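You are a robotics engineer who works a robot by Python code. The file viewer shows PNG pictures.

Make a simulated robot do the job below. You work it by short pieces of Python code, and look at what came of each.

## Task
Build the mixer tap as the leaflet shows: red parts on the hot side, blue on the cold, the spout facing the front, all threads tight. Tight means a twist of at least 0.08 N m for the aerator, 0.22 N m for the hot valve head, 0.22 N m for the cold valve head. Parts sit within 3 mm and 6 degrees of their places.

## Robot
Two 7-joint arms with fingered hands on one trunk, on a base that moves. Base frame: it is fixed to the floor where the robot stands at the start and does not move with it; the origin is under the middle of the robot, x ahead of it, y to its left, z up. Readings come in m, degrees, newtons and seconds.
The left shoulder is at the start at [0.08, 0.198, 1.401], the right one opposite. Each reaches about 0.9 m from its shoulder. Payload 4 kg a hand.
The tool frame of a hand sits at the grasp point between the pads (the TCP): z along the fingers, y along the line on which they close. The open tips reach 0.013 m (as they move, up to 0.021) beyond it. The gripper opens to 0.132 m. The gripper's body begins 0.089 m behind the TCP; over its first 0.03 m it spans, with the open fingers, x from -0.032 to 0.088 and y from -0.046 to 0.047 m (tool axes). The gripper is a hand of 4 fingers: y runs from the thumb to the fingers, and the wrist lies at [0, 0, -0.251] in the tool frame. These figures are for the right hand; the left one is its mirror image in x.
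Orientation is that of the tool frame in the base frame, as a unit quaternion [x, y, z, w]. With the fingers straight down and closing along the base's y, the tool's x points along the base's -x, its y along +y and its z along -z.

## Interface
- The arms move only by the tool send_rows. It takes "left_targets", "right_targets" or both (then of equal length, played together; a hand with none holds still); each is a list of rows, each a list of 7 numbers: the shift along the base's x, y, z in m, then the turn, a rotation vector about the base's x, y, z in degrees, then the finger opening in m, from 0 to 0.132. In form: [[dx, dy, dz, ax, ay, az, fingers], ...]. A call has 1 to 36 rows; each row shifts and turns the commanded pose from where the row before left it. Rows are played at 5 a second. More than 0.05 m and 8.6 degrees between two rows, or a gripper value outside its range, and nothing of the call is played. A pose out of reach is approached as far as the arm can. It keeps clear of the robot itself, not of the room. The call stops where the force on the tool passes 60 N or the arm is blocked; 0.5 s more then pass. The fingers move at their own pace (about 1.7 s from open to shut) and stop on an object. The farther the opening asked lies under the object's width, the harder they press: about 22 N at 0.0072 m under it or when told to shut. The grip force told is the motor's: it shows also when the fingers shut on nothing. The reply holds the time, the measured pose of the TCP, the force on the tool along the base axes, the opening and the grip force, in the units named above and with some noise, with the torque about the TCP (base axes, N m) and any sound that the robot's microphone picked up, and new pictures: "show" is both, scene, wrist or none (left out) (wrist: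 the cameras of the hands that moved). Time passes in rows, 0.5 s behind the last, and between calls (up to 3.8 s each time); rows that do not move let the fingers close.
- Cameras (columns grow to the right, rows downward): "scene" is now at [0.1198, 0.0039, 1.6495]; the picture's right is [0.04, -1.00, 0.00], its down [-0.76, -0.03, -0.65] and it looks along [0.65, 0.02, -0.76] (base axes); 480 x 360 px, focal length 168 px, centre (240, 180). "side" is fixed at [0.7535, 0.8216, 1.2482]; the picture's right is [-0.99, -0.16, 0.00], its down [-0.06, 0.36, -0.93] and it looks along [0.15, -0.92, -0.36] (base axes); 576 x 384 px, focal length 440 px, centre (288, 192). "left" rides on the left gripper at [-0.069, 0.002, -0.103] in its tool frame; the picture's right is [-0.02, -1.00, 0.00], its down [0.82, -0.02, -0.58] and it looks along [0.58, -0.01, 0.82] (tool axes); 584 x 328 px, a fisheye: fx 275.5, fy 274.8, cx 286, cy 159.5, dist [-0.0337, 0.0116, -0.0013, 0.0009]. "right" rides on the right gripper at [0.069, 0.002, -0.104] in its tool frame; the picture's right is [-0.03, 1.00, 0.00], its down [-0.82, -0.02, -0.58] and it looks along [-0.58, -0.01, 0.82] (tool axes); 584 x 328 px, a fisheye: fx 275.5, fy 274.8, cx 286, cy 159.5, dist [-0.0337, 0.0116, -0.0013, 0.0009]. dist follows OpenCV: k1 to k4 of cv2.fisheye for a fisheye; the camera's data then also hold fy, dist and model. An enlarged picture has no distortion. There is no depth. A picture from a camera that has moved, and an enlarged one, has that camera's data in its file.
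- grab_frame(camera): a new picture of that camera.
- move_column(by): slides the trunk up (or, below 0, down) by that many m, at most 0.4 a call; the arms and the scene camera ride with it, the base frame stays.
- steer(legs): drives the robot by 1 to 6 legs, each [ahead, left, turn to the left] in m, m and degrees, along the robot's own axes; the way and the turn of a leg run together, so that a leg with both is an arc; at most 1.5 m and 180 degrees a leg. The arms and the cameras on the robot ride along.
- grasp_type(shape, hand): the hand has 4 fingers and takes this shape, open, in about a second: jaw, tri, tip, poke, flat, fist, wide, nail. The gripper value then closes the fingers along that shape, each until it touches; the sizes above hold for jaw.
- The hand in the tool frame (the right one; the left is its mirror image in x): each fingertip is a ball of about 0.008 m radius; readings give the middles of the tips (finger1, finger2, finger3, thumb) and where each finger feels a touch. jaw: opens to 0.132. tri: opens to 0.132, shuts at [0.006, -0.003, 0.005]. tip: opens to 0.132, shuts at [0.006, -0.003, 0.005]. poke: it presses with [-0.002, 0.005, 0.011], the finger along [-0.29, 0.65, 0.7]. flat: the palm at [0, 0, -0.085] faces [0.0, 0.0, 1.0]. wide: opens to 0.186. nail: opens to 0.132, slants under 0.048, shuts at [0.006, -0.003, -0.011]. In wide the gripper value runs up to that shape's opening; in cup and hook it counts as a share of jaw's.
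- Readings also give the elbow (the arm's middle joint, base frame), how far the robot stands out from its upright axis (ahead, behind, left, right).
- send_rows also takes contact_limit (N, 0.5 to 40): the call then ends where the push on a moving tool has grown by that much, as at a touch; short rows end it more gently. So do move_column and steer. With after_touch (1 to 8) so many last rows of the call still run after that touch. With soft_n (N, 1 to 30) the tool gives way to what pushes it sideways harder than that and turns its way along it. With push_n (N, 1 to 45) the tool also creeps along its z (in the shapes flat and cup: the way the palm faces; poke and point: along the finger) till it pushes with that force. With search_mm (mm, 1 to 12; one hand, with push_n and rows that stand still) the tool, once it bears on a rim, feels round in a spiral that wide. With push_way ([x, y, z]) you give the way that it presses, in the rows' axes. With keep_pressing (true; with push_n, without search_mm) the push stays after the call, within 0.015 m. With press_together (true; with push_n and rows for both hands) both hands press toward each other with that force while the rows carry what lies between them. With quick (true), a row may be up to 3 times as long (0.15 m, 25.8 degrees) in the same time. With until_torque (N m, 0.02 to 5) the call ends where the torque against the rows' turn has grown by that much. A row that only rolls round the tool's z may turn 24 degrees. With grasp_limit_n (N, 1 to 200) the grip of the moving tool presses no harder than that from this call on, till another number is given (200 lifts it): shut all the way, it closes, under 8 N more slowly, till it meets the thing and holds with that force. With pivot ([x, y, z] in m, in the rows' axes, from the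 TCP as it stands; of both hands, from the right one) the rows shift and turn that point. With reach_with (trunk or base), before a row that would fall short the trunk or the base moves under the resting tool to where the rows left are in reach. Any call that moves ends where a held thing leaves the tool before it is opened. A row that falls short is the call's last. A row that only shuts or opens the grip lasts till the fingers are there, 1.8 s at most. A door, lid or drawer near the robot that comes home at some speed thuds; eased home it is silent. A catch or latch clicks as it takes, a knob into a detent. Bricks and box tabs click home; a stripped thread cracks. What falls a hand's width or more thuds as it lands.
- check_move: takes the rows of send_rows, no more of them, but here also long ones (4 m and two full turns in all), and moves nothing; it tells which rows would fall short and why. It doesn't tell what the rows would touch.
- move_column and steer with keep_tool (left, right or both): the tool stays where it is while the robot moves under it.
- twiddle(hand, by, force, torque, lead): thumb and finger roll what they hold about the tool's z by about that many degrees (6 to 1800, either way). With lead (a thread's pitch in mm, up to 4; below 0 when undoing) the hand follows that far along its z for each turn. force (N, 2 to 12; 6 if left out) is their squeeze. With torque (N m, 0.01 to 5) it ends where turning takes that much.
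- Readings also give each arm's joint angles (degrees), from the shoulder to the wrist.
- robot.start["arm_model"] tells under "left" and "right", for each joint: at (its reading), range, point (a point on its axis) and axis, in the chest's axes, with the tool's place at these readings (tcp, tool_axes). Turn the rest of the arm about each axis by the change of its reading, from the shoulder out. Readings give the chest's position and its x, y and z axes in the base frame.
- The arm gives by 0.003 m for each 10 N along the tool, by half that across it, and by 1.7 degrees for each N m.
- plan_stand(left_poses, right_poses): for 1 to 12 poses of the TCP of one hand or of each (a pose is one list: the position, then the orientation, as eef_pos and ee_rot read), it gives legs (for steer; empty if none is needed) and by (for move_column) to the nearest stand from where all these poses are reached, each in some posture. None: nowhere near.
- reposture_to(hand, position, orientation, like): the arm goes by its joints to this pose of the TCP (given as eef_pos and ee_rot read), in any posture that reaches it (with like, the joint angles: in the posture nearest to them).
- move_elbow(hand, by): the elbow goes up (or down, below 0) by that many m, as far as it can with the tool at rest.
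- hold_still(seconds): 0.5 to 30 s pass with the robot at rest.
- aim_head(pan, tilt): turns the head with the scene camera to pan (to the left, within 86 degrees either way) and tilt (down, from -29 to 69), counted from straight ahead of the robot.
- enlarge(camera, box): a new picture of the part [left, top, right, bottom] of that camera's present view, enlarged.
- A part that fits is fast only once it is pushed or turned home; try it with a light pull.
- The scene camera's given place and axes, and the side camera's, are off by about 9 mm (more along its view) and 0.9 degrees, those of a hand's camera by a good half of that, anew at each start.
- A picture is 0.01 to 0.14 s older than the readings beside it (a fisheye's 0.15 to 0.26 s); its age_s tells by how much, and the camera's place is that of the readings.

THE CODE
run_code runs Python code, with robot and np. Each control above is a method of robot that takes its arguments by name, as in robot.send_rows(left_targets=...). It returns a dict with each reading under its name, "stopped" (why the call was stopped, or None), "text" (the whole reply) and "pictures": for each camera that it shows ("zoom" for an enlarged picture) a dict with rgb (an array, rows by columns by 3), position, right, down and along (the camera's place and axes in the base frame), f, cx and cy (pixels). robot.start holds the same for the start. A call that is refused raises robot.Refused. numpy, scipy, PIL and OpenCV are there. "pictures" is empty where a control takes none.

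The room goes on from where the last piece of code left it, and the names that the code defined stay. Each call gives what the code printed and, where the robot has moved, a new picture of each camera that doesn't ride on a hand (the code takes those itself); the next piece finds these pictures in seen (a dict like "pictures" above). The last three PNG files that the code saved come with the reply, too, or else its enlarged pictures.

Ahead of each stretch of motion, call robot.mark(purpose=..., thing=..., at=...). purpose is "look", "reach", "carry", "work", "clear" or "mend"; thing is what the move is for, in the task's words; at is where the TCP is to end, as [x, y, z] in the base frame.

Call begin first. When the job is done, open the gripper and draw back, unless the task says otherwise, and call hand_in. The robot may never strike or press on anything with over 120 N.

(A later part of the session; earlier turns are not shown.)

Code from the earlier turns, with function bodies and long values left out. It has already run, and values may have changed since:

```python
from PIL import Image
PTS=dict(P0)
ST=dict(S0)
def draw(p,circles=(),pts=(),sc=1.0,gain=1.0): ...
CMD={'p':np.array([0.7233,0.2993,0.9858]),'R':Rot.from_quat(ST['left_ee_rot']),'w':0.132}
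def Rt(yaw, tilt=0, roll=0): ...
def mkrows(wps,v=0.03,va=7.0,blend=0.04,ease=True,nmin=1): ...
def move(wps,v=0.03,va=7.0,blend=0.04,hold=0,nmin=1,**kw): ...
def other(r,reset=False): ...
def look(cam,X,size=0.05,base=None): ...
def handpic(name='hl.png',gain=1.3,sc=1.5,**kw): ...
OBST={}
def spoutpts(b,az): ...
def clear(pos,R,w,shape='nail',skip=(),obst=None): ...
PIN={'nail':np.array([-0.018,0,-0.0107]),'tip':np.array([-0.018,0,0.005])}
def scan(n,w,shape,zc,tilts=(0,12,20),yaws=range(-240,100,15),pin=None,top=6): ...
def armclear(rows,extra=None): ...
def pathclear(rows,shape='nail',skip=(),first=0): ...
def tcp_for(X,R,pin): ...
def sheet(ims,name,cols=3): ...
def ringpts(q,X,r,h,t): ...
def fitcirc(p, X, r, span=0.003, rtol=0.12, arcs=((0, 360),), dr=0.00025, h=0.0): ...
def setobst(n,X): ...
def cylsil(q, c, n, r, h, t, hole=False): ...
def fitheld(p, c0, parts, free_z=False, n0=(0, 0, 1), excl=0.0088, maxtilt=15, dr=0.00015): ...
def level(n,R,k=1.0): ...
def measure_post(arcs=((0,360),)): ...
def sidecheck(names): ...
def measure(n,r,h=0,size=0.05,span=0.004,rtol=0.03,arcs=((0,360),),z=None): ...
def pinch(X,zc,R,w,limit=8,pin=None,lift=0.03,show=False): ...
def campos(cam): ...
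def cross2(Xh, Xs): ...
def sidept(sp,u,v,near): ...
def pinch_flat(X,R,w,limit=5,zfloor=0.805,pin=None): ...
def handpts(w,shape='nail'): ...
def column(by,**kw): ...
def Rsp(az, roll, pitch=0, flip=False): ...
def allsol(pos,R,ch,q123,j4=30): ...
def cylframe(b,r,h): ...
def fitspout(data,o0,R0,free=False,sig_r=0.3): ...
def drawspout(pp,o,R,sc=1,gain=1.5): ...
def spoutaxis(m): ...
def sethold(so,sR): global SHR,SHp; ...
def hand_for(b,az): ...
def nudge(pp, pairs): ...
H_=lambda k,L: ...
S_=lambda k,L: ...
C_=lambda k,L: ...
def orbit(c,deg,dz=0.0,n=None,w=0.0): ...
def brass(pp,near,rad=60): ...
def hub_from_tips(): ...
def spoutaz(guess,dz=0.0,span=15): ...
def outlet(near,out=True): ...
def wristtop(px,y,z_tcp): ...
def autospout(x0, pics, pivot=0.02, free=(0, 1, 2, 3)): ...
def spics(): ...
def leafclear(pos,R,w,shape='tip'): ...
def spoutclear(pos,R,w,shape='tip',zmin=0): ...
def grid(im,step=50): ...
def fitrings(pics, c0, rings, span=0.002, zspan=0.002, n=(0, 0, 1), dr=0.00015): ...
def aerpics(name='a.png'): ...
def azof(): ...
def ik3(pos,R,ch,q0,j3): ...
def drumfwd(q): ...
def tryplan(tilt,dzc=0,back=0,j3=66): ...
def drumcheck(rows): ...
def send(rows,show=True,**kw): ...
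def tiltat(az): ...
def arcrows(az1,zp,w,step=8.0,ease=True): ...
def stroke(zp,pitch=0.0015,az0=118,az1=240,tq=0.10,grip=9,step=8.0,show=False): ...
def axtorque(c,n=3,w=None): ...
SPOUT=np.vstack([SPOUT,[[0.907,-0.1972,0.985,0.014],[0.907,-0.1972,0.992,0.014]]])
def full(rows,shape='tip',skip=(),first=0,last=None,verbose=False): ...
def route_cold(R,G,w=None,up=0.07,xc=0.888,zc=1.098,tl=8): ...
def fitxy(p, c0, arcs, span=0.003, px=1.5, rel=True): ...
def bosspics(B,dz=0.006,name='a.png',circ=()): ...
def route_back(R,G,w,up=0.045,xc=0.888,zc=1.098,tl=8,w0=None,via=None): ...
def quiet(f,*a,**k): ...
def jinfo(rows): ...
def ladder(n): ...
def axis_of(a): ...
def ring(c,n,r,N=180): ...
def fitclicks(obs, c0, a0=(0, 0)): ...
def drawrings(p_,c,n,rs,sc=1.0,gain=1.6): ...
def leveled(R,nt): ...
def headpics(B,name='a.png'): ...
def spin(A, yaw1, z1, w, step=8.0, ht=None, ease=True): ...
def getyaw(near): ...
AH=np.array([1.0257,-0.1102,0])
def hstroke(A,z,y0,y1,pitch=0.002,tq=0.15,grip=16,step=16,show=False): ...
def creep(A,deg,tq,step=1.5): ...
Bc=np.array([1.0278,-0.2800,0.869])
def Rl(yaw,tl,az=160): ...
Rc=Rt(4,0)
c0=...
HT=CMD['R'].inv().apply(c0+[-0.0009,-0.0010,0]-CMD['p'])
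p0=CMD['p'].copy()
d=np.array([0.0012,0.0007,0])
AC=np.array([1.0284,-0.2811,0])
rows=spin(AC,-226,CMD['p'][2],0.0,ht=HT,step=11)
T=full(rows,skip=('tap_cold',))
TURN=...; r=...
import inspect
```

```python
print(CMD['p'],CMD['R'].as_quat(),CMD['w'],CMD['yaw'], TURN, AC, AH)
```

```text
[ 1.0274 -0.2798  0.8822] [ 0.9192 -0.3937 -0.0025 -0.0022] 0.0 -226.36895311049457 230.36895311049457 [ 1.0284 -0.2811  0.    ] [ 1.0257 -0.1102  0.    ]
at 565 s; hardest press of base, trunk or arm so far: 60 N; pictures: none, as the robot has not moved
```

```python
AC=np.array([1.0282,-0.2803,0]); ZT=0.8822
OBST['tap_cold']=[(AC[0],AC[1],0.0203,0.8785),(AC[0],AC[1],0.0143,0.904),(AC[0],AC[1],0.0044,0.9275)]
rows=[[0,0,0,0,0,0,0.035]]+spin(AC,4,ZT,0.035,step=22)
T=full(rows,skip=('tap_cold','body'))
robot.mark(purpose='work',thing='cold (blue) valve head',at=[float(AC[0]),float(AC[1]),ZT-0.0011])
r=hstroke(AC,ZT,4,-226,pitch=0.0017,tq=0.11,step=15)
TURN+=4-CMD['yaw']; print('TURN',TURN,CMD['p'],ST['left_torque'],ST['left_force'],r['stopped']); print(r['text'])
```

```text
rows 13 | hand: obst 23 (tap_post,1) spout 9 leaf 174 | arm: spout 21 leaf 58 shelf 185 | trunk: back 232 drum 240 elbow 379 | reach 633 | q [ 19  53  20   9  30 -98 150]
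grip F [0.0, -1.3, -0.3] gf 16.3 [0.0174, 0.0163, -0.0169, -0.0152]
t 574.5 stop None pos [1.0265, -0.2803, 0.8808] yaw 133.9 z [-0.006  0.001 -1.   ] F [-1.2, 1.9, -0.9] T [-0.04, 0.0, 0.03] w 0.0195 gf 16.2
   q [19.2, 53.6, 3.5, 33.0, 35.6, -109.9, -74.6] elbow [0.7503, -0.1432, 1.1693] chest z 1.3322
    left_touch: [[-0.015, 0.0122, 0.0036], [0.0139, 0.0142, 0.0053], [0.0155, -0.0142, 0.0039], [-0.0144, -0.0127, 0.0041]] | left joints allow a turn about the tool's z of: [90.0, -250.0] | hardest press of base, trunk or arm so far: 60 N | stops so far: 3
   meas-cmd mm [-1.  -0.3 -0.8] deg [0.1 0.4 0. ] est [ 1.0279 -0.2804  0.8809]
TURN 460.34332269748506 [ 1.0279 -0.2804  0.8809] [-0.04, 0.0, 0.03] [-1.2, 1.9, -0.9] None
time_s: 574.5
left_eef_pos: [1.0265, -0.2803, 0.8808]
left_ee_rot: [0.92, -0.391, -0.003, 0.001]
left_force: [-1.2, 1.9, -0.9]
left_torque: [-0.04, 0.0, 0.03]
left_gripper_width: 0.0195
left_grip_force: 16.2
left_shape: tip
left_fingertips: [[-0.0175, 0.0174, 0.0042], [0.0188, 0.0163, 0.0058], [0.0177, -0.0169, 0.0044], [-0.0186, -0.0152, 0.0049]]
left_touch: [[-0.015, 0.0122, 0.0036], [0.0139, 0.0142, 0.0053], [0.0155, -0.0142, 0.0039], [-0.0144, -0.0127, 0.0041]]
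left_joint angles: [19.2, 53.6, 3.5, 33.0, 35.6, -109.9, -74.6]
left_elbow: [0.7503, -0.1432, 1.1693]
right_eef_pos: [0.4868, -0.5133, 0.9367]
right_ee_rot: [0.383, 0.924, 0.0, -0.002]
right_force: [0.2, 0.0, -0.9]
right_torque: [0.01, 0.02, 0.01]
right_gripper_width: 0.1319
right_grip_force: 0.0
right_shape: jaw
right_fingertips: [[0.0181, 0.0734, 0.0056], [-0.0179, 0.0737, 0.0053], [-0.0181, -0.0748, 0.005], [0.0175, -0.074, 0.0049]]
right_joint angles: [-7.1, -31.9, 78.9, 66.8, 117.7, 150.4, 34.9]
right_elbow: [0.2525, -0.3305, 1.0984]
left joints allow a turn about the tool's z of: [90.0, -250.0]
trunk travel left (down, up): [-0.743, 0.097]
robot x, y, heading: [0.2888, -0.0993, -45.2]
stands out: [0.703, 0.275, 0.455, 0.275]
chest position: [0.2932, -0.1022, 1.3322]
chest axes: [[0.7061, -0.7081, -0.0032], [0.7081, 0.7061, -0.0013], [0.0032, -0.0013, 1.0]]
head pan, tilt: [45.0, 52.1]
hardest press of base, trunk or arm so far: 60 N
stops so far: 3
at 574 s; hardest press of base, trunk or arm so far: 60 N; pictures: scene, side
```

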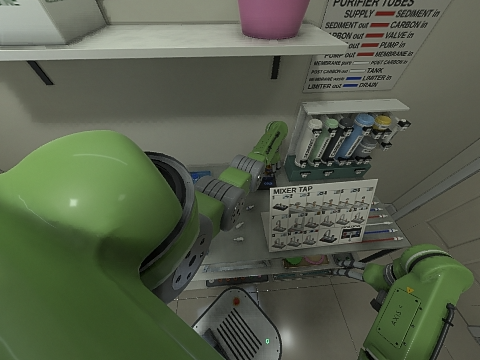

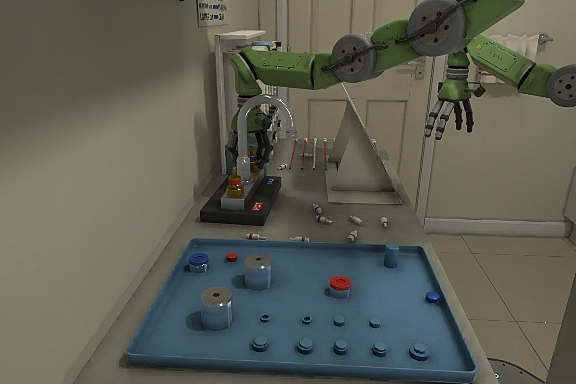

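```python
for k in range(2):
    ZT-=0.0011
    r=hstroke(AC,ZT,4,-226,pitch=0.0017,tq=0.11,step=15)
    TURN+=4-CMD['yaw']; print('TURN',TURN,CMD['p'],ST['left_torque'],ST['left_force'],r['stopped'],[l for l in r['text'].split('\n') if 'heard' in l])
    if r['stopped']: break
```

```text
grip F [0.1, 1.0, -0.6] gf 11.1 [0.0169, 0.0183, -0.0186, -0.017]
t 585.1 stop None pos [1.0294, -0.28, 0.8798] yaw 134.1 z [-0.005 -0.002 -1.   ] F [-0.9, -0.4, -0.7] T [0.0, -0.02, 0.01] w 0.0225 gf 16.2
   q [19.2, 51.5, 9.8, 28.0, 35.0, -108.5, -75.3] elbow [0.7522, -0.1467, 1.1731] chest z 1.3279
    left_touch: [[-0.0151, 0.0127, 0.0038], [0.0151, 0.0127, 0.0039], [0.0154, -0.0143, 0.0042], [-0.0162, -0.0127, 0.0043]] | left joints allow a turn about the tool's z of: [90.0, -250.0] | hardest press of base, trunk or arm so far: 60 N | stops so far: 3
   meas-cmd mm [ 0.7 -0.1 -0.8] deg [-0.1  0.3  0.2] est [ 1.0284 -0.2803  0.8798]
TURN 690.2505592501791 [ 1.0284 -0.2803  0.8798] [0.0, -0.02, 0.01] [-0.9, -0.4, -0.7] None []
grip F [-0.2, 0.7, 0.4] gf 10.9 [0.019, 0.0192, -0.018, -0.0187]
t 594.5 stop None pos [1.0281, -0.2809, 0.8769] yaw 133.6 z [-0.004  0.002 -1.   ] F [3.1, -0.9, 0.0] T [0.02, -0.05, 0.03] w 0.0225 gf 16.1
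   q [19.2, 52.3, 5.6, 33.3, 36.2, -111.2, -74.2] elbow [0.7494, -0.1454, 1.1625] chest z 1.3235
    left_touch: [[-0.0153, 0.0129, 0.0041], [0.0151, 0.0131, 0.0041], [0.0149, -0.0125, 0.0046], [-0.0152, -0.0131, 0.0042]] | left joints allow a turn about the tool's z of: [90.0, -250.0] | hardest press of base, trunk or arm so far: 60 N | stops so far: 3
   meas-cmd mm [ 0.3 -0.6 -1.8] deg [ 0.1  0.2 -0.3] est [ 1.0283 -0.2804  0.8786]
TURN 920.422903351703 [ 1.0283 -0.2804  0.8786] [0.02, -0.05, 0.03] [3.1, -0.9, 0.0] None []
at 595 s; hardest press of base, trunk or arm so far: 60 N; pictures: scene, side
```

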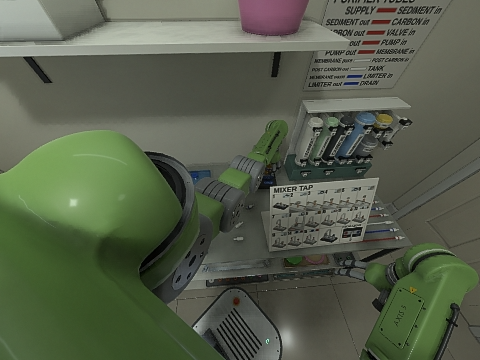

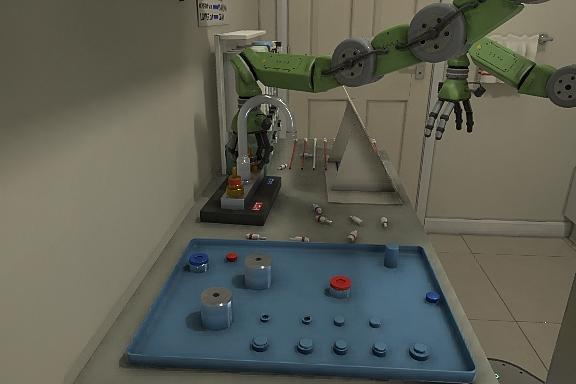

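```python
def spinv(A,steps,z1,w):
    y0=CMD['yaw']; s=np.cumsum(steps); p0,R0=CMD['p'].copy(),CMD['R']; z0=p0[2]; e0=(p0-A)*[1,1,0]; rows=[]
    for a in s:
        t=a/s[-1]; R=Rt(y0-a,0); p=A*[1,1,0]+[0,0,z0+(z1-z0)*t]+e0*max(0,1-t*4)
        rows.append([float(x) for x in list(p-p0)+list(np.degrees((R*R0.inv()).as_rotvec()))+[w]]); p0,R0=p,R
    return rows
ZT=0.8792
r=send([[0,0,0,0,0,0,0.035]]+spin(AC,4,ZT,0.035,step=22),show=False); getyaw(4); print(r['stopped'])
assert not r['stopped']
r=send([[0,0,0,0,0,0,0.0]],show=False,grasp_limit_n=16); print('grip F',ST['left_force'],'gf',ST['left_grip_force'],[t[1] for t in ST['left_fingertips']])
steps=[7]+[15]*9+[10,6]+[3]*24; print(sum(steps),len(steps))
r=send(spinv(AC,steps,ZT-0.001,0.0),until_torque=0.12); getyaw(-110)
TURN+=4-CMD['yaw']; print('TURN',TURN,CMD['yaw'],CMD['p'],ST['left_torque'],ST['left_force'],r['stopped'],[l for l in r['text'].split('\n') if 'heard' in l])
```

```text
None
grip F [-2.7, 1.0, 0.6] gf 15.7 [0.0188, 0.0157, -0.0156, -0.0178]
230 36
t 605.3 stop stopped in row 20 (left hand): the torque grew by the amount asked; the commanded pose is now the measured one pos [1.0301, -0.2794, 0.8784] yaw -174.2 z [-0.002 -0.002 -1.   ] F [3.0, 1.2, 0.3] T [-0.01, -0.02, 0.07] w 0.0207 gf 16.1
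   q [19.3, 50.1, 13.9, 25.7, 35.0, -108.7, -23.6] elbow [0.7511, -0.1452, 1.1692] chest z 1.3189
    left_touch: [[-0.0165, 0.0148, 0.0056], [0.0143, 0.0126, 0.0048], [0.0137, -0.0119, 0.0052], [-0.0161, -0.0144, 0.0048]] | left joints allow a turn about the tool's z of: [150.0, -200.0] | hardest press of base, trunk or arm so far: 60 N | stops so far: 3 | stopped in row 20 (left hand): the torque grew by the amount asked; the commanded pose is now the measured one
   meas-cmd mm [2.3 0.6 0.3] deg [-0.1  0.  51.6] est [ 1.0305 -0.2797  0.8785]
TURN 1098.4969415025519 -174.07403815084893 [ 1.0305 -0.2797  0.8785] [-0.01, -0.02, 0.07] [3.0, 1.2, 0.3] stopped in row 20 (left hand): the torque grew by the amount asked; the commanded pose is now the measured one []
at 605 s; hardest press of base, trunk or arm so far: 60 N; pictures: scene, side
```

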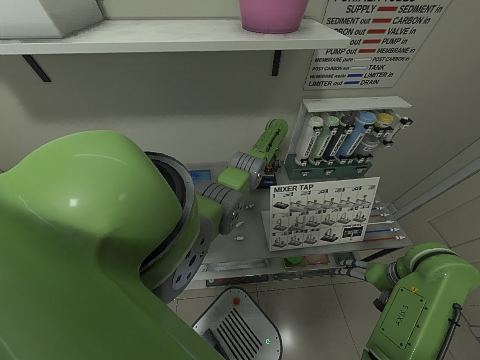

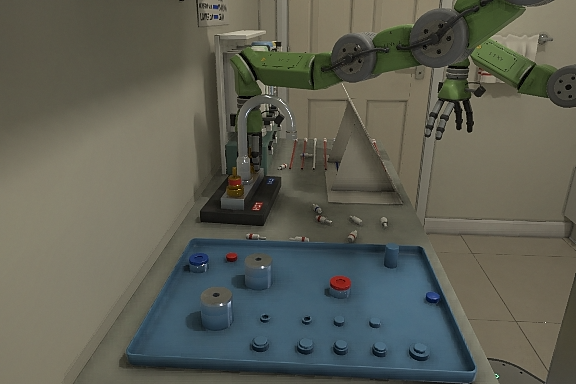

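```python
A_=CMD['p']*[1,1,0]
r=creep(A_,4,0.30,step=1.0); print([l for l in r['text'].split('\n') if 'heard' in l])
```

```text
t 606.6 stop None pos [1.0304, -0.2795, 0.8785] yaw -177.9 z [ 0.    -0.006 -1.   ] F [3.0, -1.2, -0.5] T [0.04, -0.05, 0.16] w 0.0206 gf 15.9
   q [19.4, 49.9, 13.9, 26.2, 35.2, -108.9, -27.3] elbow [0.7517, -0.1432, 1.1698] chest z 1.3189
    left_touch: [[-0.0159, 0.015, 0.0054], [0.0143, 0.012, 0.0052], [0.0134, -0.0123, 0.004], [-0.0171, -0.0142, 0.0061]] | left joints allow a turn about the tool's z of: [140.0, -200.0] | hardest press of base, trunk or arm so far: 60 N | stops so far: 3
   meas-cmd mm [-0.2 -0.2  0.5] deg [-0.3  0.   0.2] est [ 1.0304 -0.2798  0.8787]
yaw -177.93241451583611 Tz 0.16
[]
at 607 s; hardest press of base, trunk or arm so far: 60 N; pictures: scene, side
```

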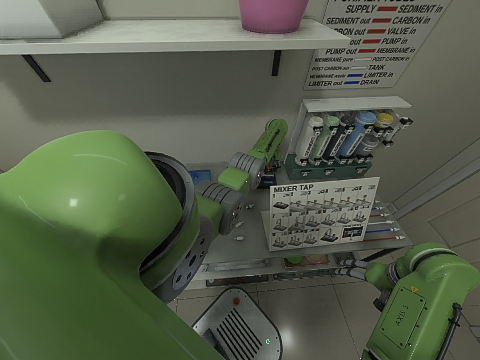

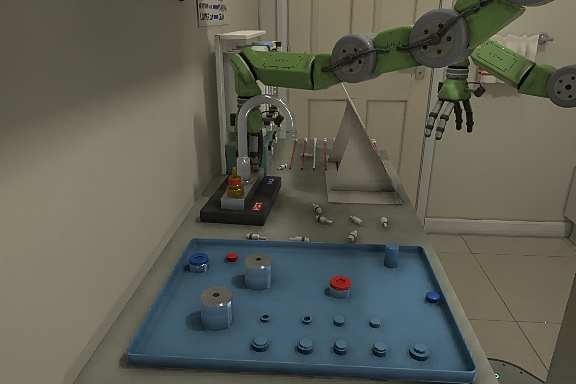

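```python
r=creep(A_,8,0.17,step=1.0); print([l for l in r['text'].split('\n') if 'heard' in l])
```

```text
t 608.7 stop None pos [1.0305, -0.2798, 0.8783] yaw 174.2 z [ 0.006  0.006 -1.   ] F [3.0, 0.2, 0.3] T [-0.01, -0.07, 0.27] w 0.0213 gf 15.4
   q [19.1, 50.3, 13.0, 26.7, 34.6, -109.0, -34.8] elbow [0.7498, -0.1492, 1.1677] chest z 1.3189
    left_touch: [[-0.0167, 0.0162, 0.0052], [0.0152, 0.0125, 0.0057], [0.0143, -0.0117, 0.0034], [-0.0154, -0.0139, 0.0044]] | left joints allow a turn about the tool's z of: [140.0, -210.0] | hardest press of base, trunk or arm so far: 60 N | stops so far: 3
   meas-cmd mm [ 0.2 -0.4 -0.4] deg [ 0.3 -0.4  0.2] est [ 1.0305 -0.2799  0.8786]
yaw -185.84272887421577 Tz 0.27
[]
at 609 s; hardest press of base, trunk or arm so far: 60 N; pictures: scene, side
```

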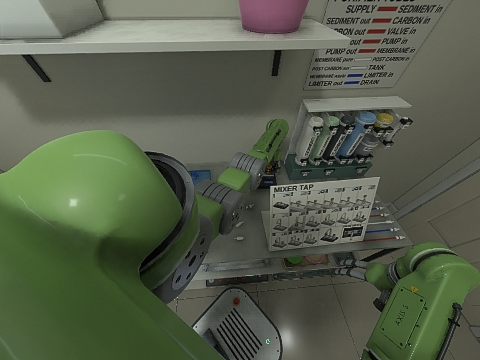

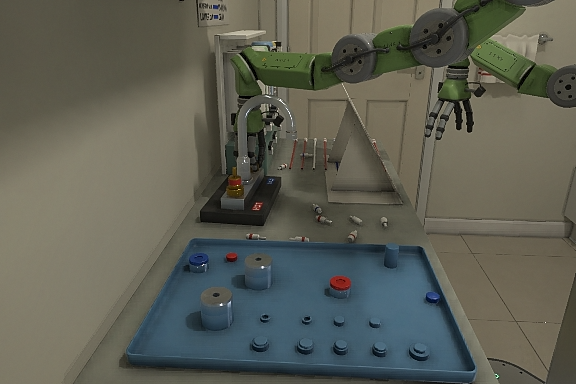

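```python
r=creep(A_,6,0.10,step=1.0); print([l for l in r['text'].split('\n') if 'heard' in l])
axtorque(np.array([AC[0]+0.001,AC[1],CMD['p'][2]]),n=1)
p=look('left',np.array([AC[0],AC[1],0.885]),0.10); s1=look('side',np.array([AC[0],AC[1],0.885]),0.12)
sheet([draw(p,[],[],1,1.6),draw(s1,[],[],1,1.6)],'a.png',2)
```

```text
t 611.0 stop stopped in row 6 (left hand): the torque grew by the amount asked; the commanded pose is now the measured one pos [1.0308, -0.2812, 0.8802] yaw 169.4 z [-0.002 -0.004 -1.   ] F [1.1, -1.3, 0.0] T [-0.01, -0.09, 0.27] w 0.0212 gf 16.2
   q [19.4, 51.5, 11.7, 26.2, 35.1, -108.6, -40.0] elbow [0.7518, -0.1455, 1.1694] chest z 1.3182
    left_touch: [[-0.0157, 0.0156, 0.0053], [0.0136, 0.0119, 0.0055], [0.0138, -0.0112, 0.0039], [-0.0163, -0.0137, 0.0042]] | left joints allow a turn about the tool's z of: [130.0, -210.0] | hardest press of base, trunk or arm so far: 60 N | stops so far: 3 | stopped in row 6 (left hand): the torque grew by the amount asked; the commanded pose is now the measured one
   meas-cmd mm [ 0.8 -1.3  0.9] deg [-0.2  0.1  1.5] est [ 1.0312 -0.281   0.8795]
yaw -190.3922721834542 Tz 0.27
[]
torque about axis [0.268] mean 0.268
at 611 s; hardest press of base, trunk or arm so far: 60 N; pictures: scene, side, a.png
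```

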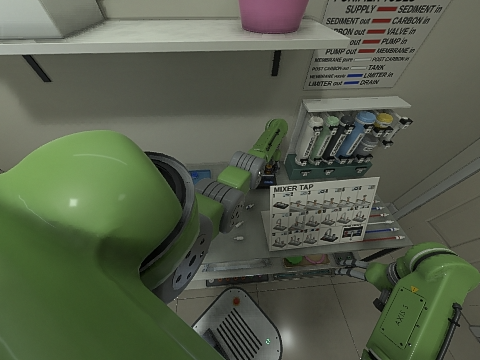

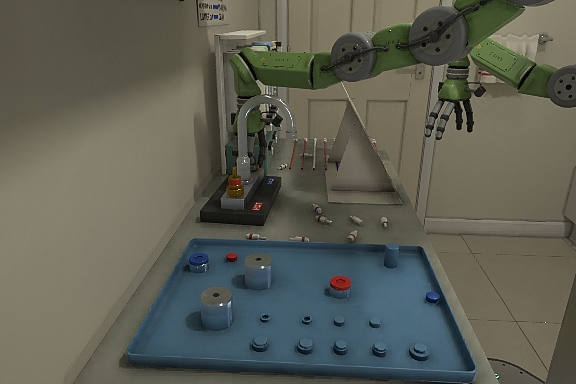

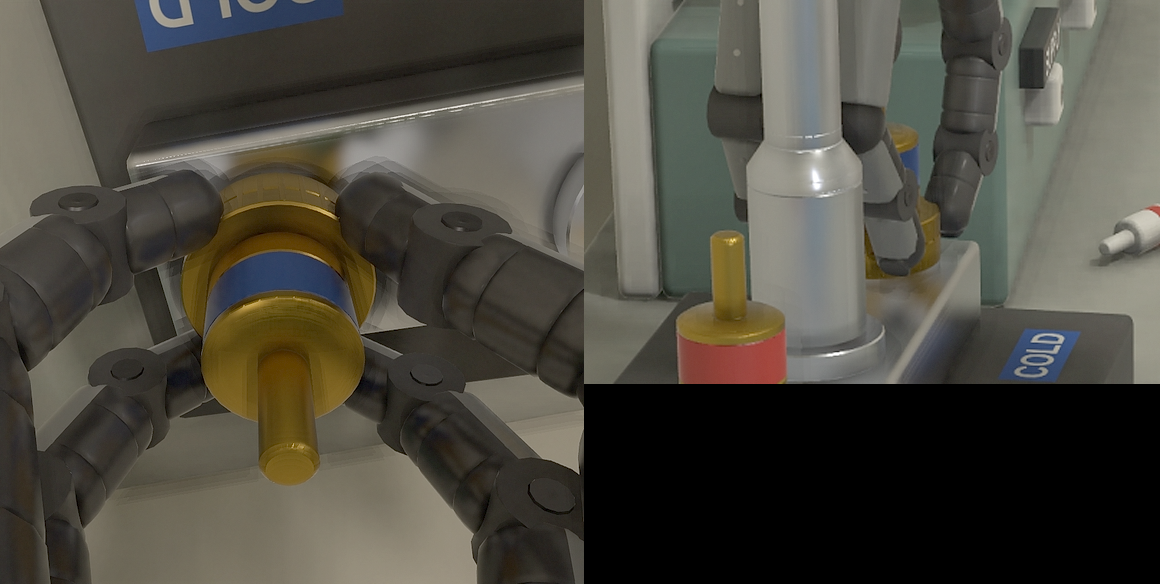

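```python
A_=CMD['p']*[1,1,0]
r=creep(A_,3,0.18,step=1.0); print([l for l in r['text'].split('\n') if 'heard' in l])
```

```text
t 612.8 stop None pos [1.031, -0.2814, 0.8802] yaw 166.6 z [ 0.004 -0.004 -1.   ] F [0.0, -2.3, 0.3] T [-0.04, -0.09, 0.43] w 0.021 gf 15.4
   q [19.3, 50.5, 12.4, 27.3, 35.1, -108.9, -42.7] elbow [0.7514, -0.1428, 1.1663] chest z 1.3182
    left_touch: [[-0.0163, 0.0164, 0.0039], [0.0141, 0.0121, 0.0072], [0.0139, -0.0103, 0.0035], [-0.0172, -0.0139, 0.0046]] | left joints allow a turn about the tool's z of: [130.0, -220.0] | hardest press of base, trunk or arm so far: 60 N | stops so far: 3
   meas-cmd mm [0.1 0.3 0.3] deg [-0.2 -0.3  0. ] est [ 1.0313 -0.2808  0.8797]
yaw -193.36399646386405 Tz 0.43
[]
at 613 s; hardest press of base, trunk or arm so far: 60 N; pictures: scene, side
```

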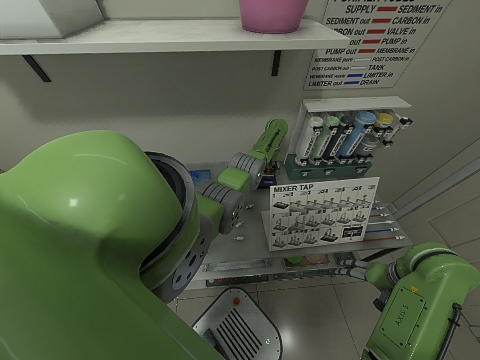

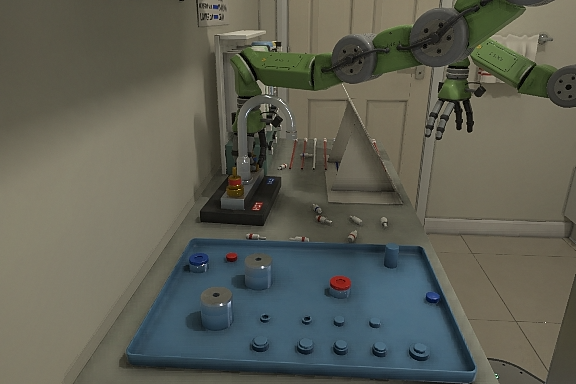

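```python
z1=robot.enlarge(camera='scene',box=[265,210,345,255])['pictures']['zoom']
z2=robot.enlarge(camera='scene',box=[305,205,385,250])['pictures']['zoom']
ims=[Image.fromarray(z['rgb']).resize((int(z['rgb'].shape[1]*1.9),int(z['rgb'].shape[0]*1.9)),Image.LANCZOS) for z in (z1,z2)]
sheet(ims,'a.png',2)
s1=look('side',np.array([0.9505,0.274,0.83]),0.09); s2=look('side',np.array([0.9117,0.159,0.83]),0.09); s3=look('side',np.array([0.7664,0.1676,0.82]),0.06); s4=look('side',np.array([1.033,0.13,0.82]),0.07)
sheet([draw(s,[],[],1.3,1.5) for s in (s1,s2,s3,s4)],'b.png',2)
```

```text
at 613 s; hardest press of base, trunk or arm so far: 60 N; pictures: a.png, b.png
```

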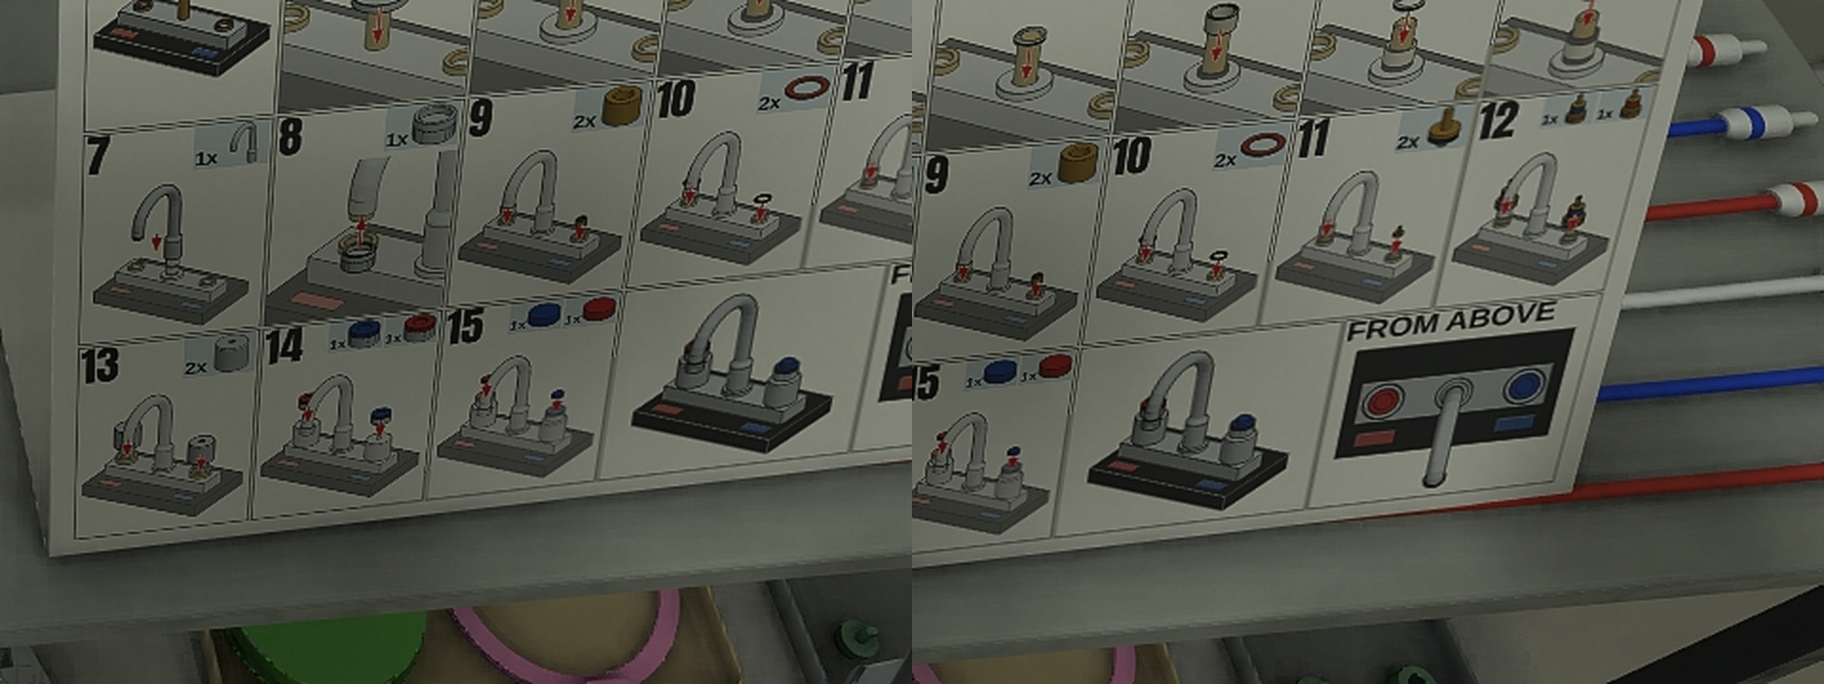

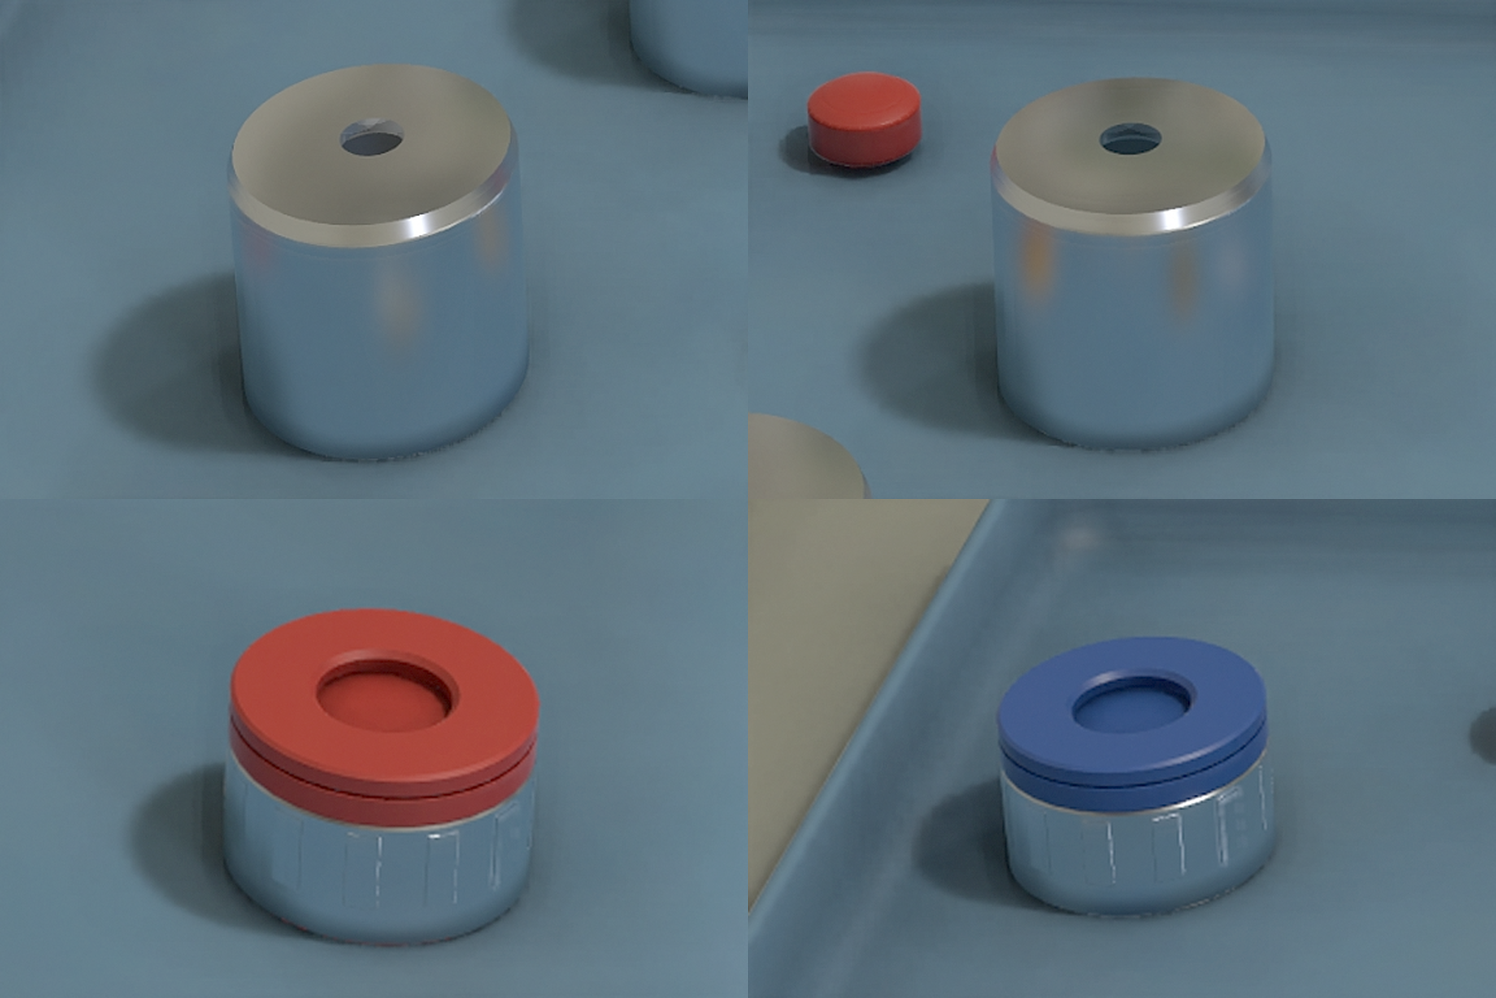

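```python
print(PIN); print(np.round(SPOUT[::4],4))
PTS['tap_hot']=np.array([AH[0],AH[1],0.91]); PTS['tap_cold']=np.array([AC[0],AC[1],0.91])
for n in ('tap_hot','tap_cold'):
    scan(n,0.048,'tip',0.899,tilts=(0,),yaws=range(-300,20,15),pin=PIN['four'])
for n in ('shroudA','shroudB'):
    scan(n,0.056,'tip',0.842,tilts=(0,),yaws=range(-270,-90,15),pin=PIN['four'])
```

```text
{'nail': array([-0.018 ,  0.    , -0.0107]), 'tip': array([-0.018,  0.   ,  0.005]), 'four': array([0.   , 0.   , 0.005])}
[[ 1.0264 -0.1957  0.9184  0.0112]
 [ 1.0264 -0.1956  0.9257  0.0112]
 [ 1.0263 -0.1956  0.9331  0.0112]
 [ 1.0263 -0.1956  0.9405  0.0112]
 [ 1.0262 -0.1956  0.9479  0.0112]
 [ 1.0262 -0.1956  0.9553  0.0112]
 [ 1.0261 -0.1955  0.9626  0.0112]
 [ 1.0261 -0.1955  0.97    0.0112]
 [ 1.026  -0.1955  0.9774  0.0112]
 [ 1.026  -0.1955  0.9848  0.0112]
 [ 1.0259 -0.1954  0.9921  0.0112]
 [ 1.0259 -0.1954  0.9995  0.0112]
 [ 1.0258 -0.1954  1.0069  0.0112]
 [ 1.0253 -0.1954  1.0176  0.0112]
 [ 1.0214 -0.1954  1.0321  0.0112]
 [ 1.0141 -0.1955  1.0452  0.0112]
 [ 1.0037 -0.1956  1.056   0.0112]
 [ 0.991  -0.1958  1.0638  0.0112]
 [ 0.9767 -0.196   1.0683  0.0112]
 [ 0.9617 -0.1962  1.069   0.0112]
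 [ 0.947  -0.1965  1.066   0.0112]
 [ 0.9336 -0.1967  1.0594  0.0112]
 [ 0.9222 -0.1969  1.0496  0.0112]
 [ 0.9136 -0.1971  1.0373  0.0112]
 [ 0.9084 -0.1972  1.0233  0.0112]
 [ 0.9069 -0.1973  1.0093  0.0112]
 [ 0.9069 -0.1973  1.0036  0.0112]
 [ 0.9069 -0.1973  0.9978  0.0112]
 [ 0.907  -0.1973  0.992   0.0112]
 [ 1.0268 -0.1958  0.8784  0.0165]
 [ 1.0268 -0.1958  0.8984  0.0165]
 [ 0.907  -0.1972  0.985   0.014 ]]
tap_hot tilt 0 -300:25 -285:22 -270:23 -255:23 -240:25 -225:19 -210:10 -195:9 -180:15 -165:9 -150:10 -135:1 -120:-10 -105:-15 -90:-16 -75:-11 -60:6 -45:19 -30:10 -15:9 0:15 15:9
tap_cold tilt 0 -300:8 -285:-9 -270:-16 -255:-16 -240:-11 -225:-0 -210:10 -195:8 -180:14 -165:9 -150:9 -135:17 -120:24 -105:23 -90:23 -75:22 -60:24 -45:18 -30:10 -15:8 0:14 15:9
shroudA tilt 0 -270:35 -255:37 -240:33 -225:33 -210:37 -195:43 -180:39 -165:40 -150:39 -135:40 -120:35 -105:33
shroudB tilt 0 -270:45 -255:51 -240:42 -225:38 -210:40 -195:42 -180:38 -165:39 -150:44 -135:48 -120:44 -105:43
at 613 s; hardest press of base, trunk or arm so far: 60 N; pictures: none, as the robot has not moved
```

```python
def back_route(G,R,w,w0=0.036,ztop=0.955,tl=14,above=0.03,yv=-0.02):
    p0=CMD['p']
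    return [(np.array([p0[0]-0.001,p0[1],ztop]),CMD['R'],w0),(np.array([0.985,-0.30,1.035]),Rt(-178,10),w0),(np.array([0.899,-0.275,1.099]),Rt(-178,tl),w0),(np.array([0.89,-0.11,1.099]),Rt(-180,tl),w0),(np.array([0.905,yv,1.01]),Rt(-182,8),w),(G+[0,0,above],R,w)]
R=Rt(-180,0); X=PTS['shroudB']; print(X); G=tcp_for([X[0],X[1],0.842],R,PIN['four'])
rows=[[0,0,0,0,0,0,0.036]]+mkrows(back_route(G,R,0.056,above=0.04),v=0.036,va=7,blend=0.03)
T=full(rows,skip=('body',),verbose=True,first=3); jinfo(rows)
```

```text
[0.9117 0.159  0.8531]
0 [ 1.031 -0.281  0.88 ] [9000 9000  179   18   55  229  230  239  380  629] [  19   50   12   27   35 -109  -43] 
1 [ 1.031 -0.281  0.894] [9000 9000  174   26   58  220  228  236  378  625] [  19   49   15   28   37 -112  -41] 
2 [ 1.031 -0.281  0.924] [9000 9000  167   45   66  191  224  232  377  616] [  19   47   21   29   40 -119  -38] 
3 [ 1.025 -0.283  0.957] [ 26  15 159  68  73 157 219 226 372 603] [  19   44   28   30   44 -126  -32] tap_cold
4 [ 1.012 -0.289  0.988] [ 50  25 139  91  70 126 200 206 350 573] [  17   35   40   34   47 -132  -21] tap_cold
5 [ 0.994 -0.295  1.017] [ 81  29 122 118  70  98 184 188 330 544] [  15   28   51   37   48 -137  -11] tap_cold
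6 [ 0.973 -0.296  1.043] [111  33 110 143  77  74 166 170 309 514] [  13   21   61   39   50 -143   -2] tap_cold
7 [ 0.946 -0.289  1.064] [141  37 103 168  90  56 145 151 287 482] [  11   13   71   40   53 -149    3] tap_cold
8 [ 0.919 -0.28   1.084] [171  40 104 194 109  49 123 132 263 451] [  10    5   82   40   57 -154    8] tap_cold
9 [ 0.901 -0.262  1.097] [190  36  99 213 127  53 101 115 243 423] [  10   -2   90   41   59 -158   10] tap_cold
10 [ 0.897 -0.23   1.099] [196  25  98 218 137  55  84 100 231 401] [  14   -8   94   46   64 -163   11] tap_cold
11 [ 0.895 -0.195  1.099] [202  31  98 218 146  57  72  87 223 386] [  18  -13   95   50   66 -163    7] tap_hot
12 [ 0.893 -0.16   1.099] [197  27 104 218 156  60  63  76 216 373] [  23  -17   95   54   67 -163    3] tap_hot
13 [ 0.891 -0.126  1.097] [195  44 118 223 168  64  56  65 209 362] [  28  -21   95   58   69 -163   -2] tap_hot
14 [ 0.893 -0.096  1.084] [184  53 128 222 176  71  55  60 207 358] [  33  -22   93   61   71 -163   -6] tap_hot
15 [ 0.897 -0.071  1.06 ] [161  64 142 214 178  84  60  61 208 365] [  37  -21   87   64   71 -162  -11] tap_hot
16 [ 0.901 -0.046  1.036] [143  82 161 207 182 101  67  65 212 375] [  41  -19   81   66   71 -161  -16] tap_hot
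17 [ 0.904 -0.021  1.012] [132 102 185 204 190 120  74  72 216 387] [  45  -17   75   68   71 -160  -22] tap_hot
18 [0.906 0.007 0.991] [132 129 213 209 201 138  82  79 219 399] [  49  -14   69   69   70 -158  -26] tap_hot
19 [0.907 0.036 0.971] [121 158 242 218 214 156  89  88 224 413] [  53  -11   63   70   69 -156  -32] shroudB
20 [0.908 0.065 0.952] [ 91 185 273 230 224 174  96  98 229 429] [  57   -8   57   71   67 -154  -37] shroudB
21 [0.909 0.094 0.932] [ 65 214 305 243 232 193 103 109 236 447] [  61   -4   51   71   65 -151  -43] shroudB
22 [0.91  0.123 0.912] [ 45 244 336 257 240 212 109 122 245 467] [  64    1   44   70   62 -148  -49] shroudB
23 [0.911 0.147 0.895] [ 29 270 362 269 246 229 114 133 252 486] [  67    5   39   69   58 -144  -55] shroudB
24 [0.912 0.159 0.887] [ 25 283 375 275 250 237 115 138 256 495] [  68    7   36   68   57 -142  -57] shroudB
rows 25 | hand: obst 25 (shroudB,24) spout 15 leaf 98 | arm: spout 18 leaf 55 shelf 49 | trunk: back 55 drum 60 elbow 207 | reach 629 | q [  68    7   36   68   57 -142  -57]
   jmin [  10  -22   12   27   35 -163  -57] jmax [  68   50   95   71   71 -109   11]
at 613 s; hardest press of base, trunk or arm so far: 60 N; pictures: none, as the robot has not moved
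```

```python
robot.mark(purpose='clear',thing='cold (blue) valve head',at=[1.03,-0.281,0.92])
r=send([[-0.002,0,0,0,0,0,0.036]],show=False); print(r['stopped'],ST['left_force'],ST['left_gripper_width'])
column(0.042); print(CMD['p'],ST['left_eef_pos'],ST['chest position'],ST['left_force'])
rows=mkrows(back_route(G,R,0.056,above=0.04,tl=15),v=0.036,va=7,blend=0.03)
T=full(rows,skip=('body',),first=0); jinfo(rows)
p=look('left',np.array([AC[0],AC[1],0.885]),0.10); s1=look('side',np.array([AC[0],AC[1],0.885]),0.12)
sheet([draw(p,[],[],1,1.6),draw(s1,[],[],1,1.6)],'a.png',2); PCOLD=p
```

```text
None [8.4, -2.0, -3.0] 0.0246
t 614.8 stop None pos [1.0286, -0.2797, 0.9223] yaw 165.9 z [ 0.001 -0.004 -1.   ] F [0.3, 0.5, 0.4] T [0.01, 0.0, -0.03] w 0.0374 gf 0.0
   q [19.3, 49.0, 14.4, 27.2, 35.5, -109.8, -42.9] elbow [0.7493, -0.144, 1.2079] chest z 1.3616
    hardest press of base, trunk or arm so far: 60 N | stops so far: 3
   meas-cmd mm [-1.6  1.3  0.2] est [ 1.0286 -0.2793  0.9219]
[ 1.0286 -0.2793  0.9219] [1.0286, -0.2797, 0.9223] [0.2925, -0.1021, 1.3616] [0.3, 0.5, 0.4]
rows 23 | hand: obst 19 (tap_cold,0) spout 10 leaf 97 | arm: spout 65 leaf 83 shelf 49 | trunk: back 44 drum 49 elbow 190 | reach 622 | q [  69    4   37   66   51 -135  -63]
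   jmin [  10  -26   17   28   37 -158  -63] jmax [  69   48   90   73   66 -113    5]
at 615 s; hardest press of base, trunk or arm so far: 60 N; pictures: scene, side, a.png
```

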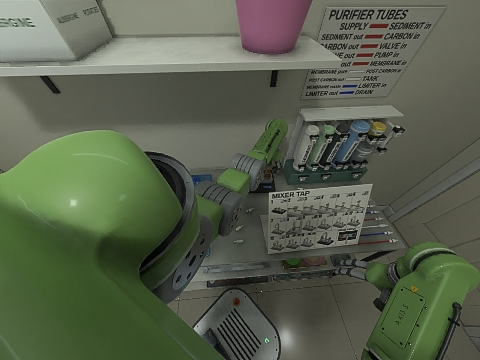

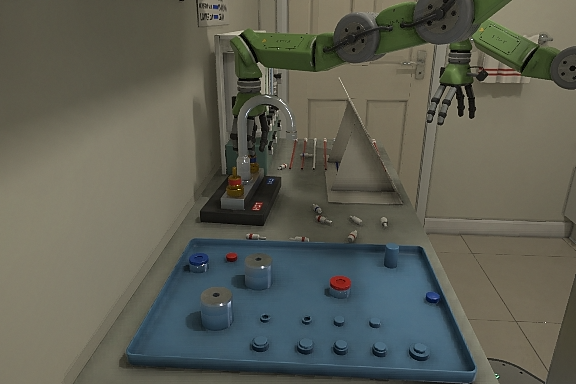

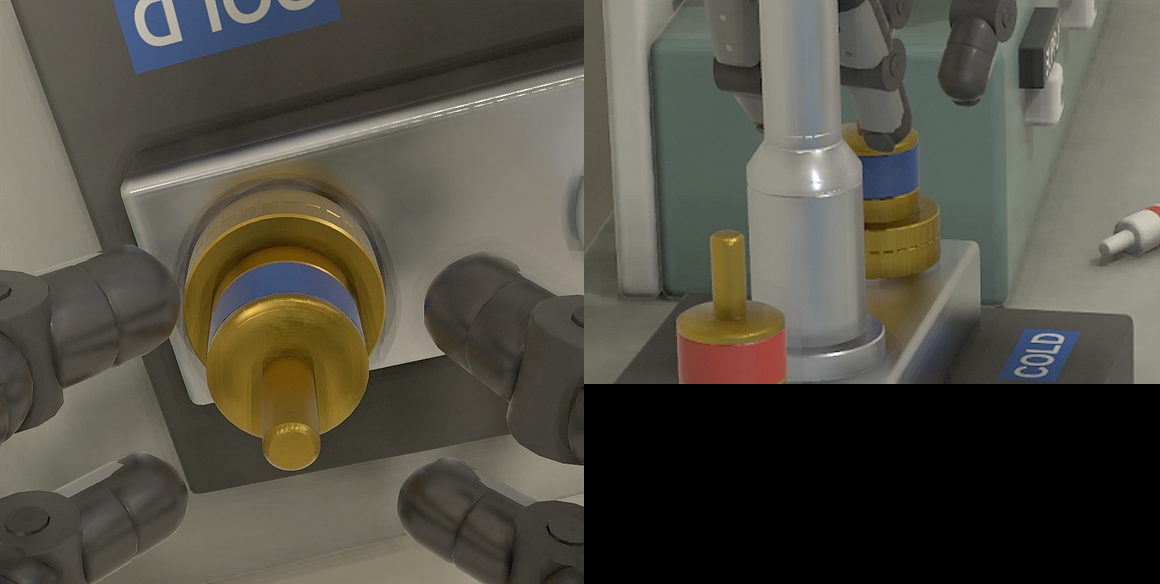

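```python
def heard(r): return [l for l in r['text'].split('\n') if 'heard' in l or 'leant' in l]
R=Rt(-180,0); X=PTS['shroudB']; G=tcp_for([X[0],X[1],0.842],R,PIN['four'])
rows=mkrows(back_route(G,R,0.056,above=0.035,tl=15),v=0.036,va=7,blend=0.03); rows+=[[0,0,0,0,0,0,0.056]]
robot.mark(purpose='reach',thing='shroud',at=[float(x) for x in G])
r=send(rows); getyaw(-180)
X1,im=measure('shroudB',0.0232,size=0.075,span=0.005)
sheet([im,handpic(None)],'a.png',2)
```

```text
t 620.5 stop None pos [0.9124, 0.1582, 0.881] yaw 179.9 z [-0.004  0.004 -1.   ] F [0.8, 0.2, 0.5] T [-0.01, 0.01, 0.01] w 0.0561 gf 0.0
   q [67.4, 2.7, 43.6, 55.6, 45.0, -127.3, -67.3] elbow [0.6278, 0.0428, 1.1074] chest z 1.3637
    left joints allow a turn about the tool's z of: [110.0, -250.0] | hardest press of base, trunk or arm so far: 60 N | stops so far: 3
   meas-cmd mm [ 0.6 -0.7 -0.9] deg [ 0.3  0.2 -0. ] est [0.9121 0.1585 0.8813]
shroudB [0.91   0.1577 0.8531] [-1.7 -1.3  0. ] r 0.0231 s 5.8
at 621 s; hardest press of base, trunk or arm so far: 60 N; pictures: scene, side, a.png
```

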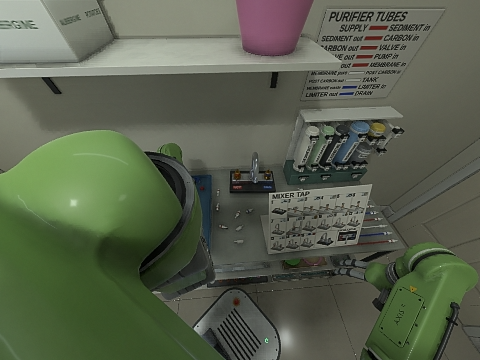

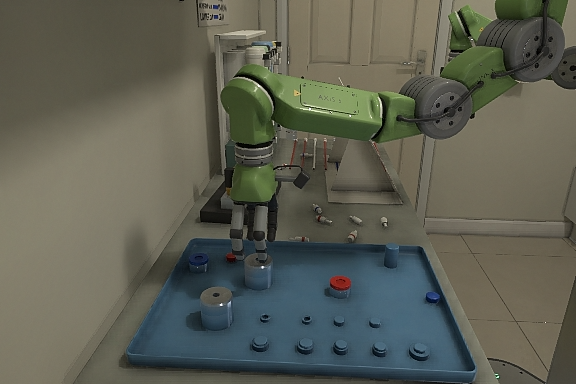

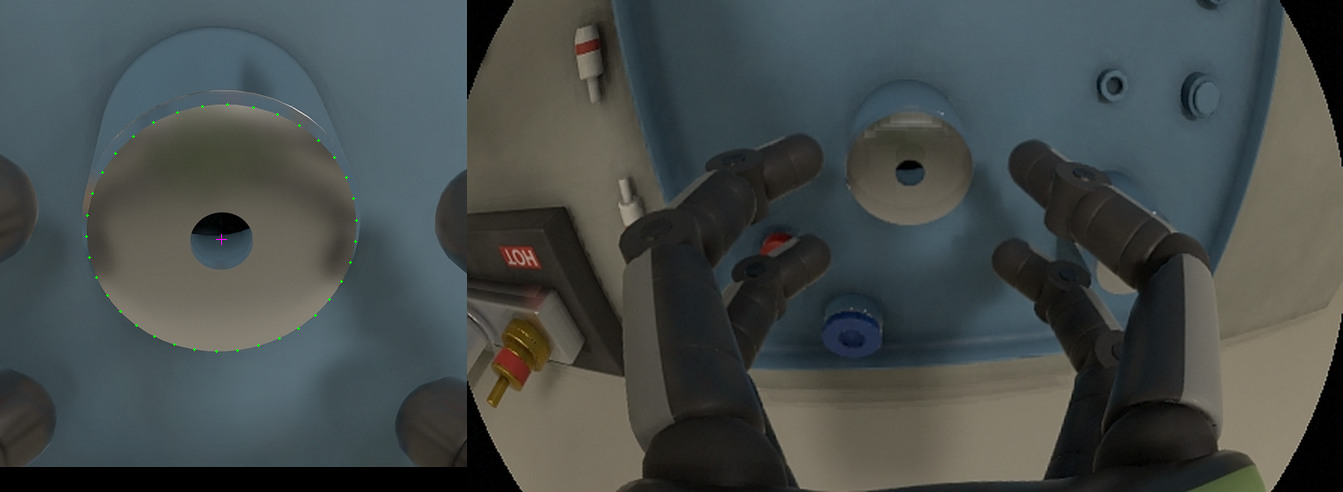

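```python
setobst('shroudB',X1)
ok=pinch(X1,0.842,R,0.056,limit=10,pin=PIN['four'])
c0=np.array([X1[0],X1[1],0.8531])
p=look('left',c0,0.07); Xh,r_,s_=fitcirc(p,c0,0.0231,0.004,0.02,((0,360),),dr=0.00015,h=0); print(Xh,r_,s_,CMD['R'].inv().apply(Xh-CMD['p']))
sheet([draw(p,[(Xh,r_)],[Xh],1,1.5)],'a.png',2)
```

```text
t 624.5 stop None pos [0.9094, 0.1577, 0.8475] yaw 179.8 z [-0.004  0.004 -1.   ] F [0.3, 0.3, -0.7] T [0.01, -0.02, 0.0] w 0.0336 gf 9.7
   q [67.4, 3.5, 38.6, 55.2, 40.7, -120.1, -71.6] elbow [0.6257, 0.041, 1.095] chest z 1.3637
    left_mean force: [0.01, -0.23, 0.27] | left_touch: [[-0.015, 0.0172, 0.0055], [0.0165, 0.0182, 0.0042], [0.0152, -0.0191, 0.0056], [-0.0157, -0.0191, 0.004]] | left joints allow a turn about the tool's z of: [100.0, -250.0] | hardest press of base, trunk or arm so far: 60 N | stops so far: 3
   meas-cmd mm [-0.2  0.2  0.2] deg [ 0.1  0.1 -0.1] est [0.9098 0.1578 0.8471]
[[-0.0184, 0.0217, 0.0048], [0.018, 0.0229, 0.0048], [0.0177, -0.0239, 0.0047], [-0.0197, -0.0243, 0.0043]]
[0.9101 0.1586 0.8531] 0.023396186250682488 7.185716770088252 [ 0.0003 -0.0008 -0.006 ]
at 625 s; hardest press of base, trunk or arm so far: 60 N; pictures: scene, side, a.png
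```

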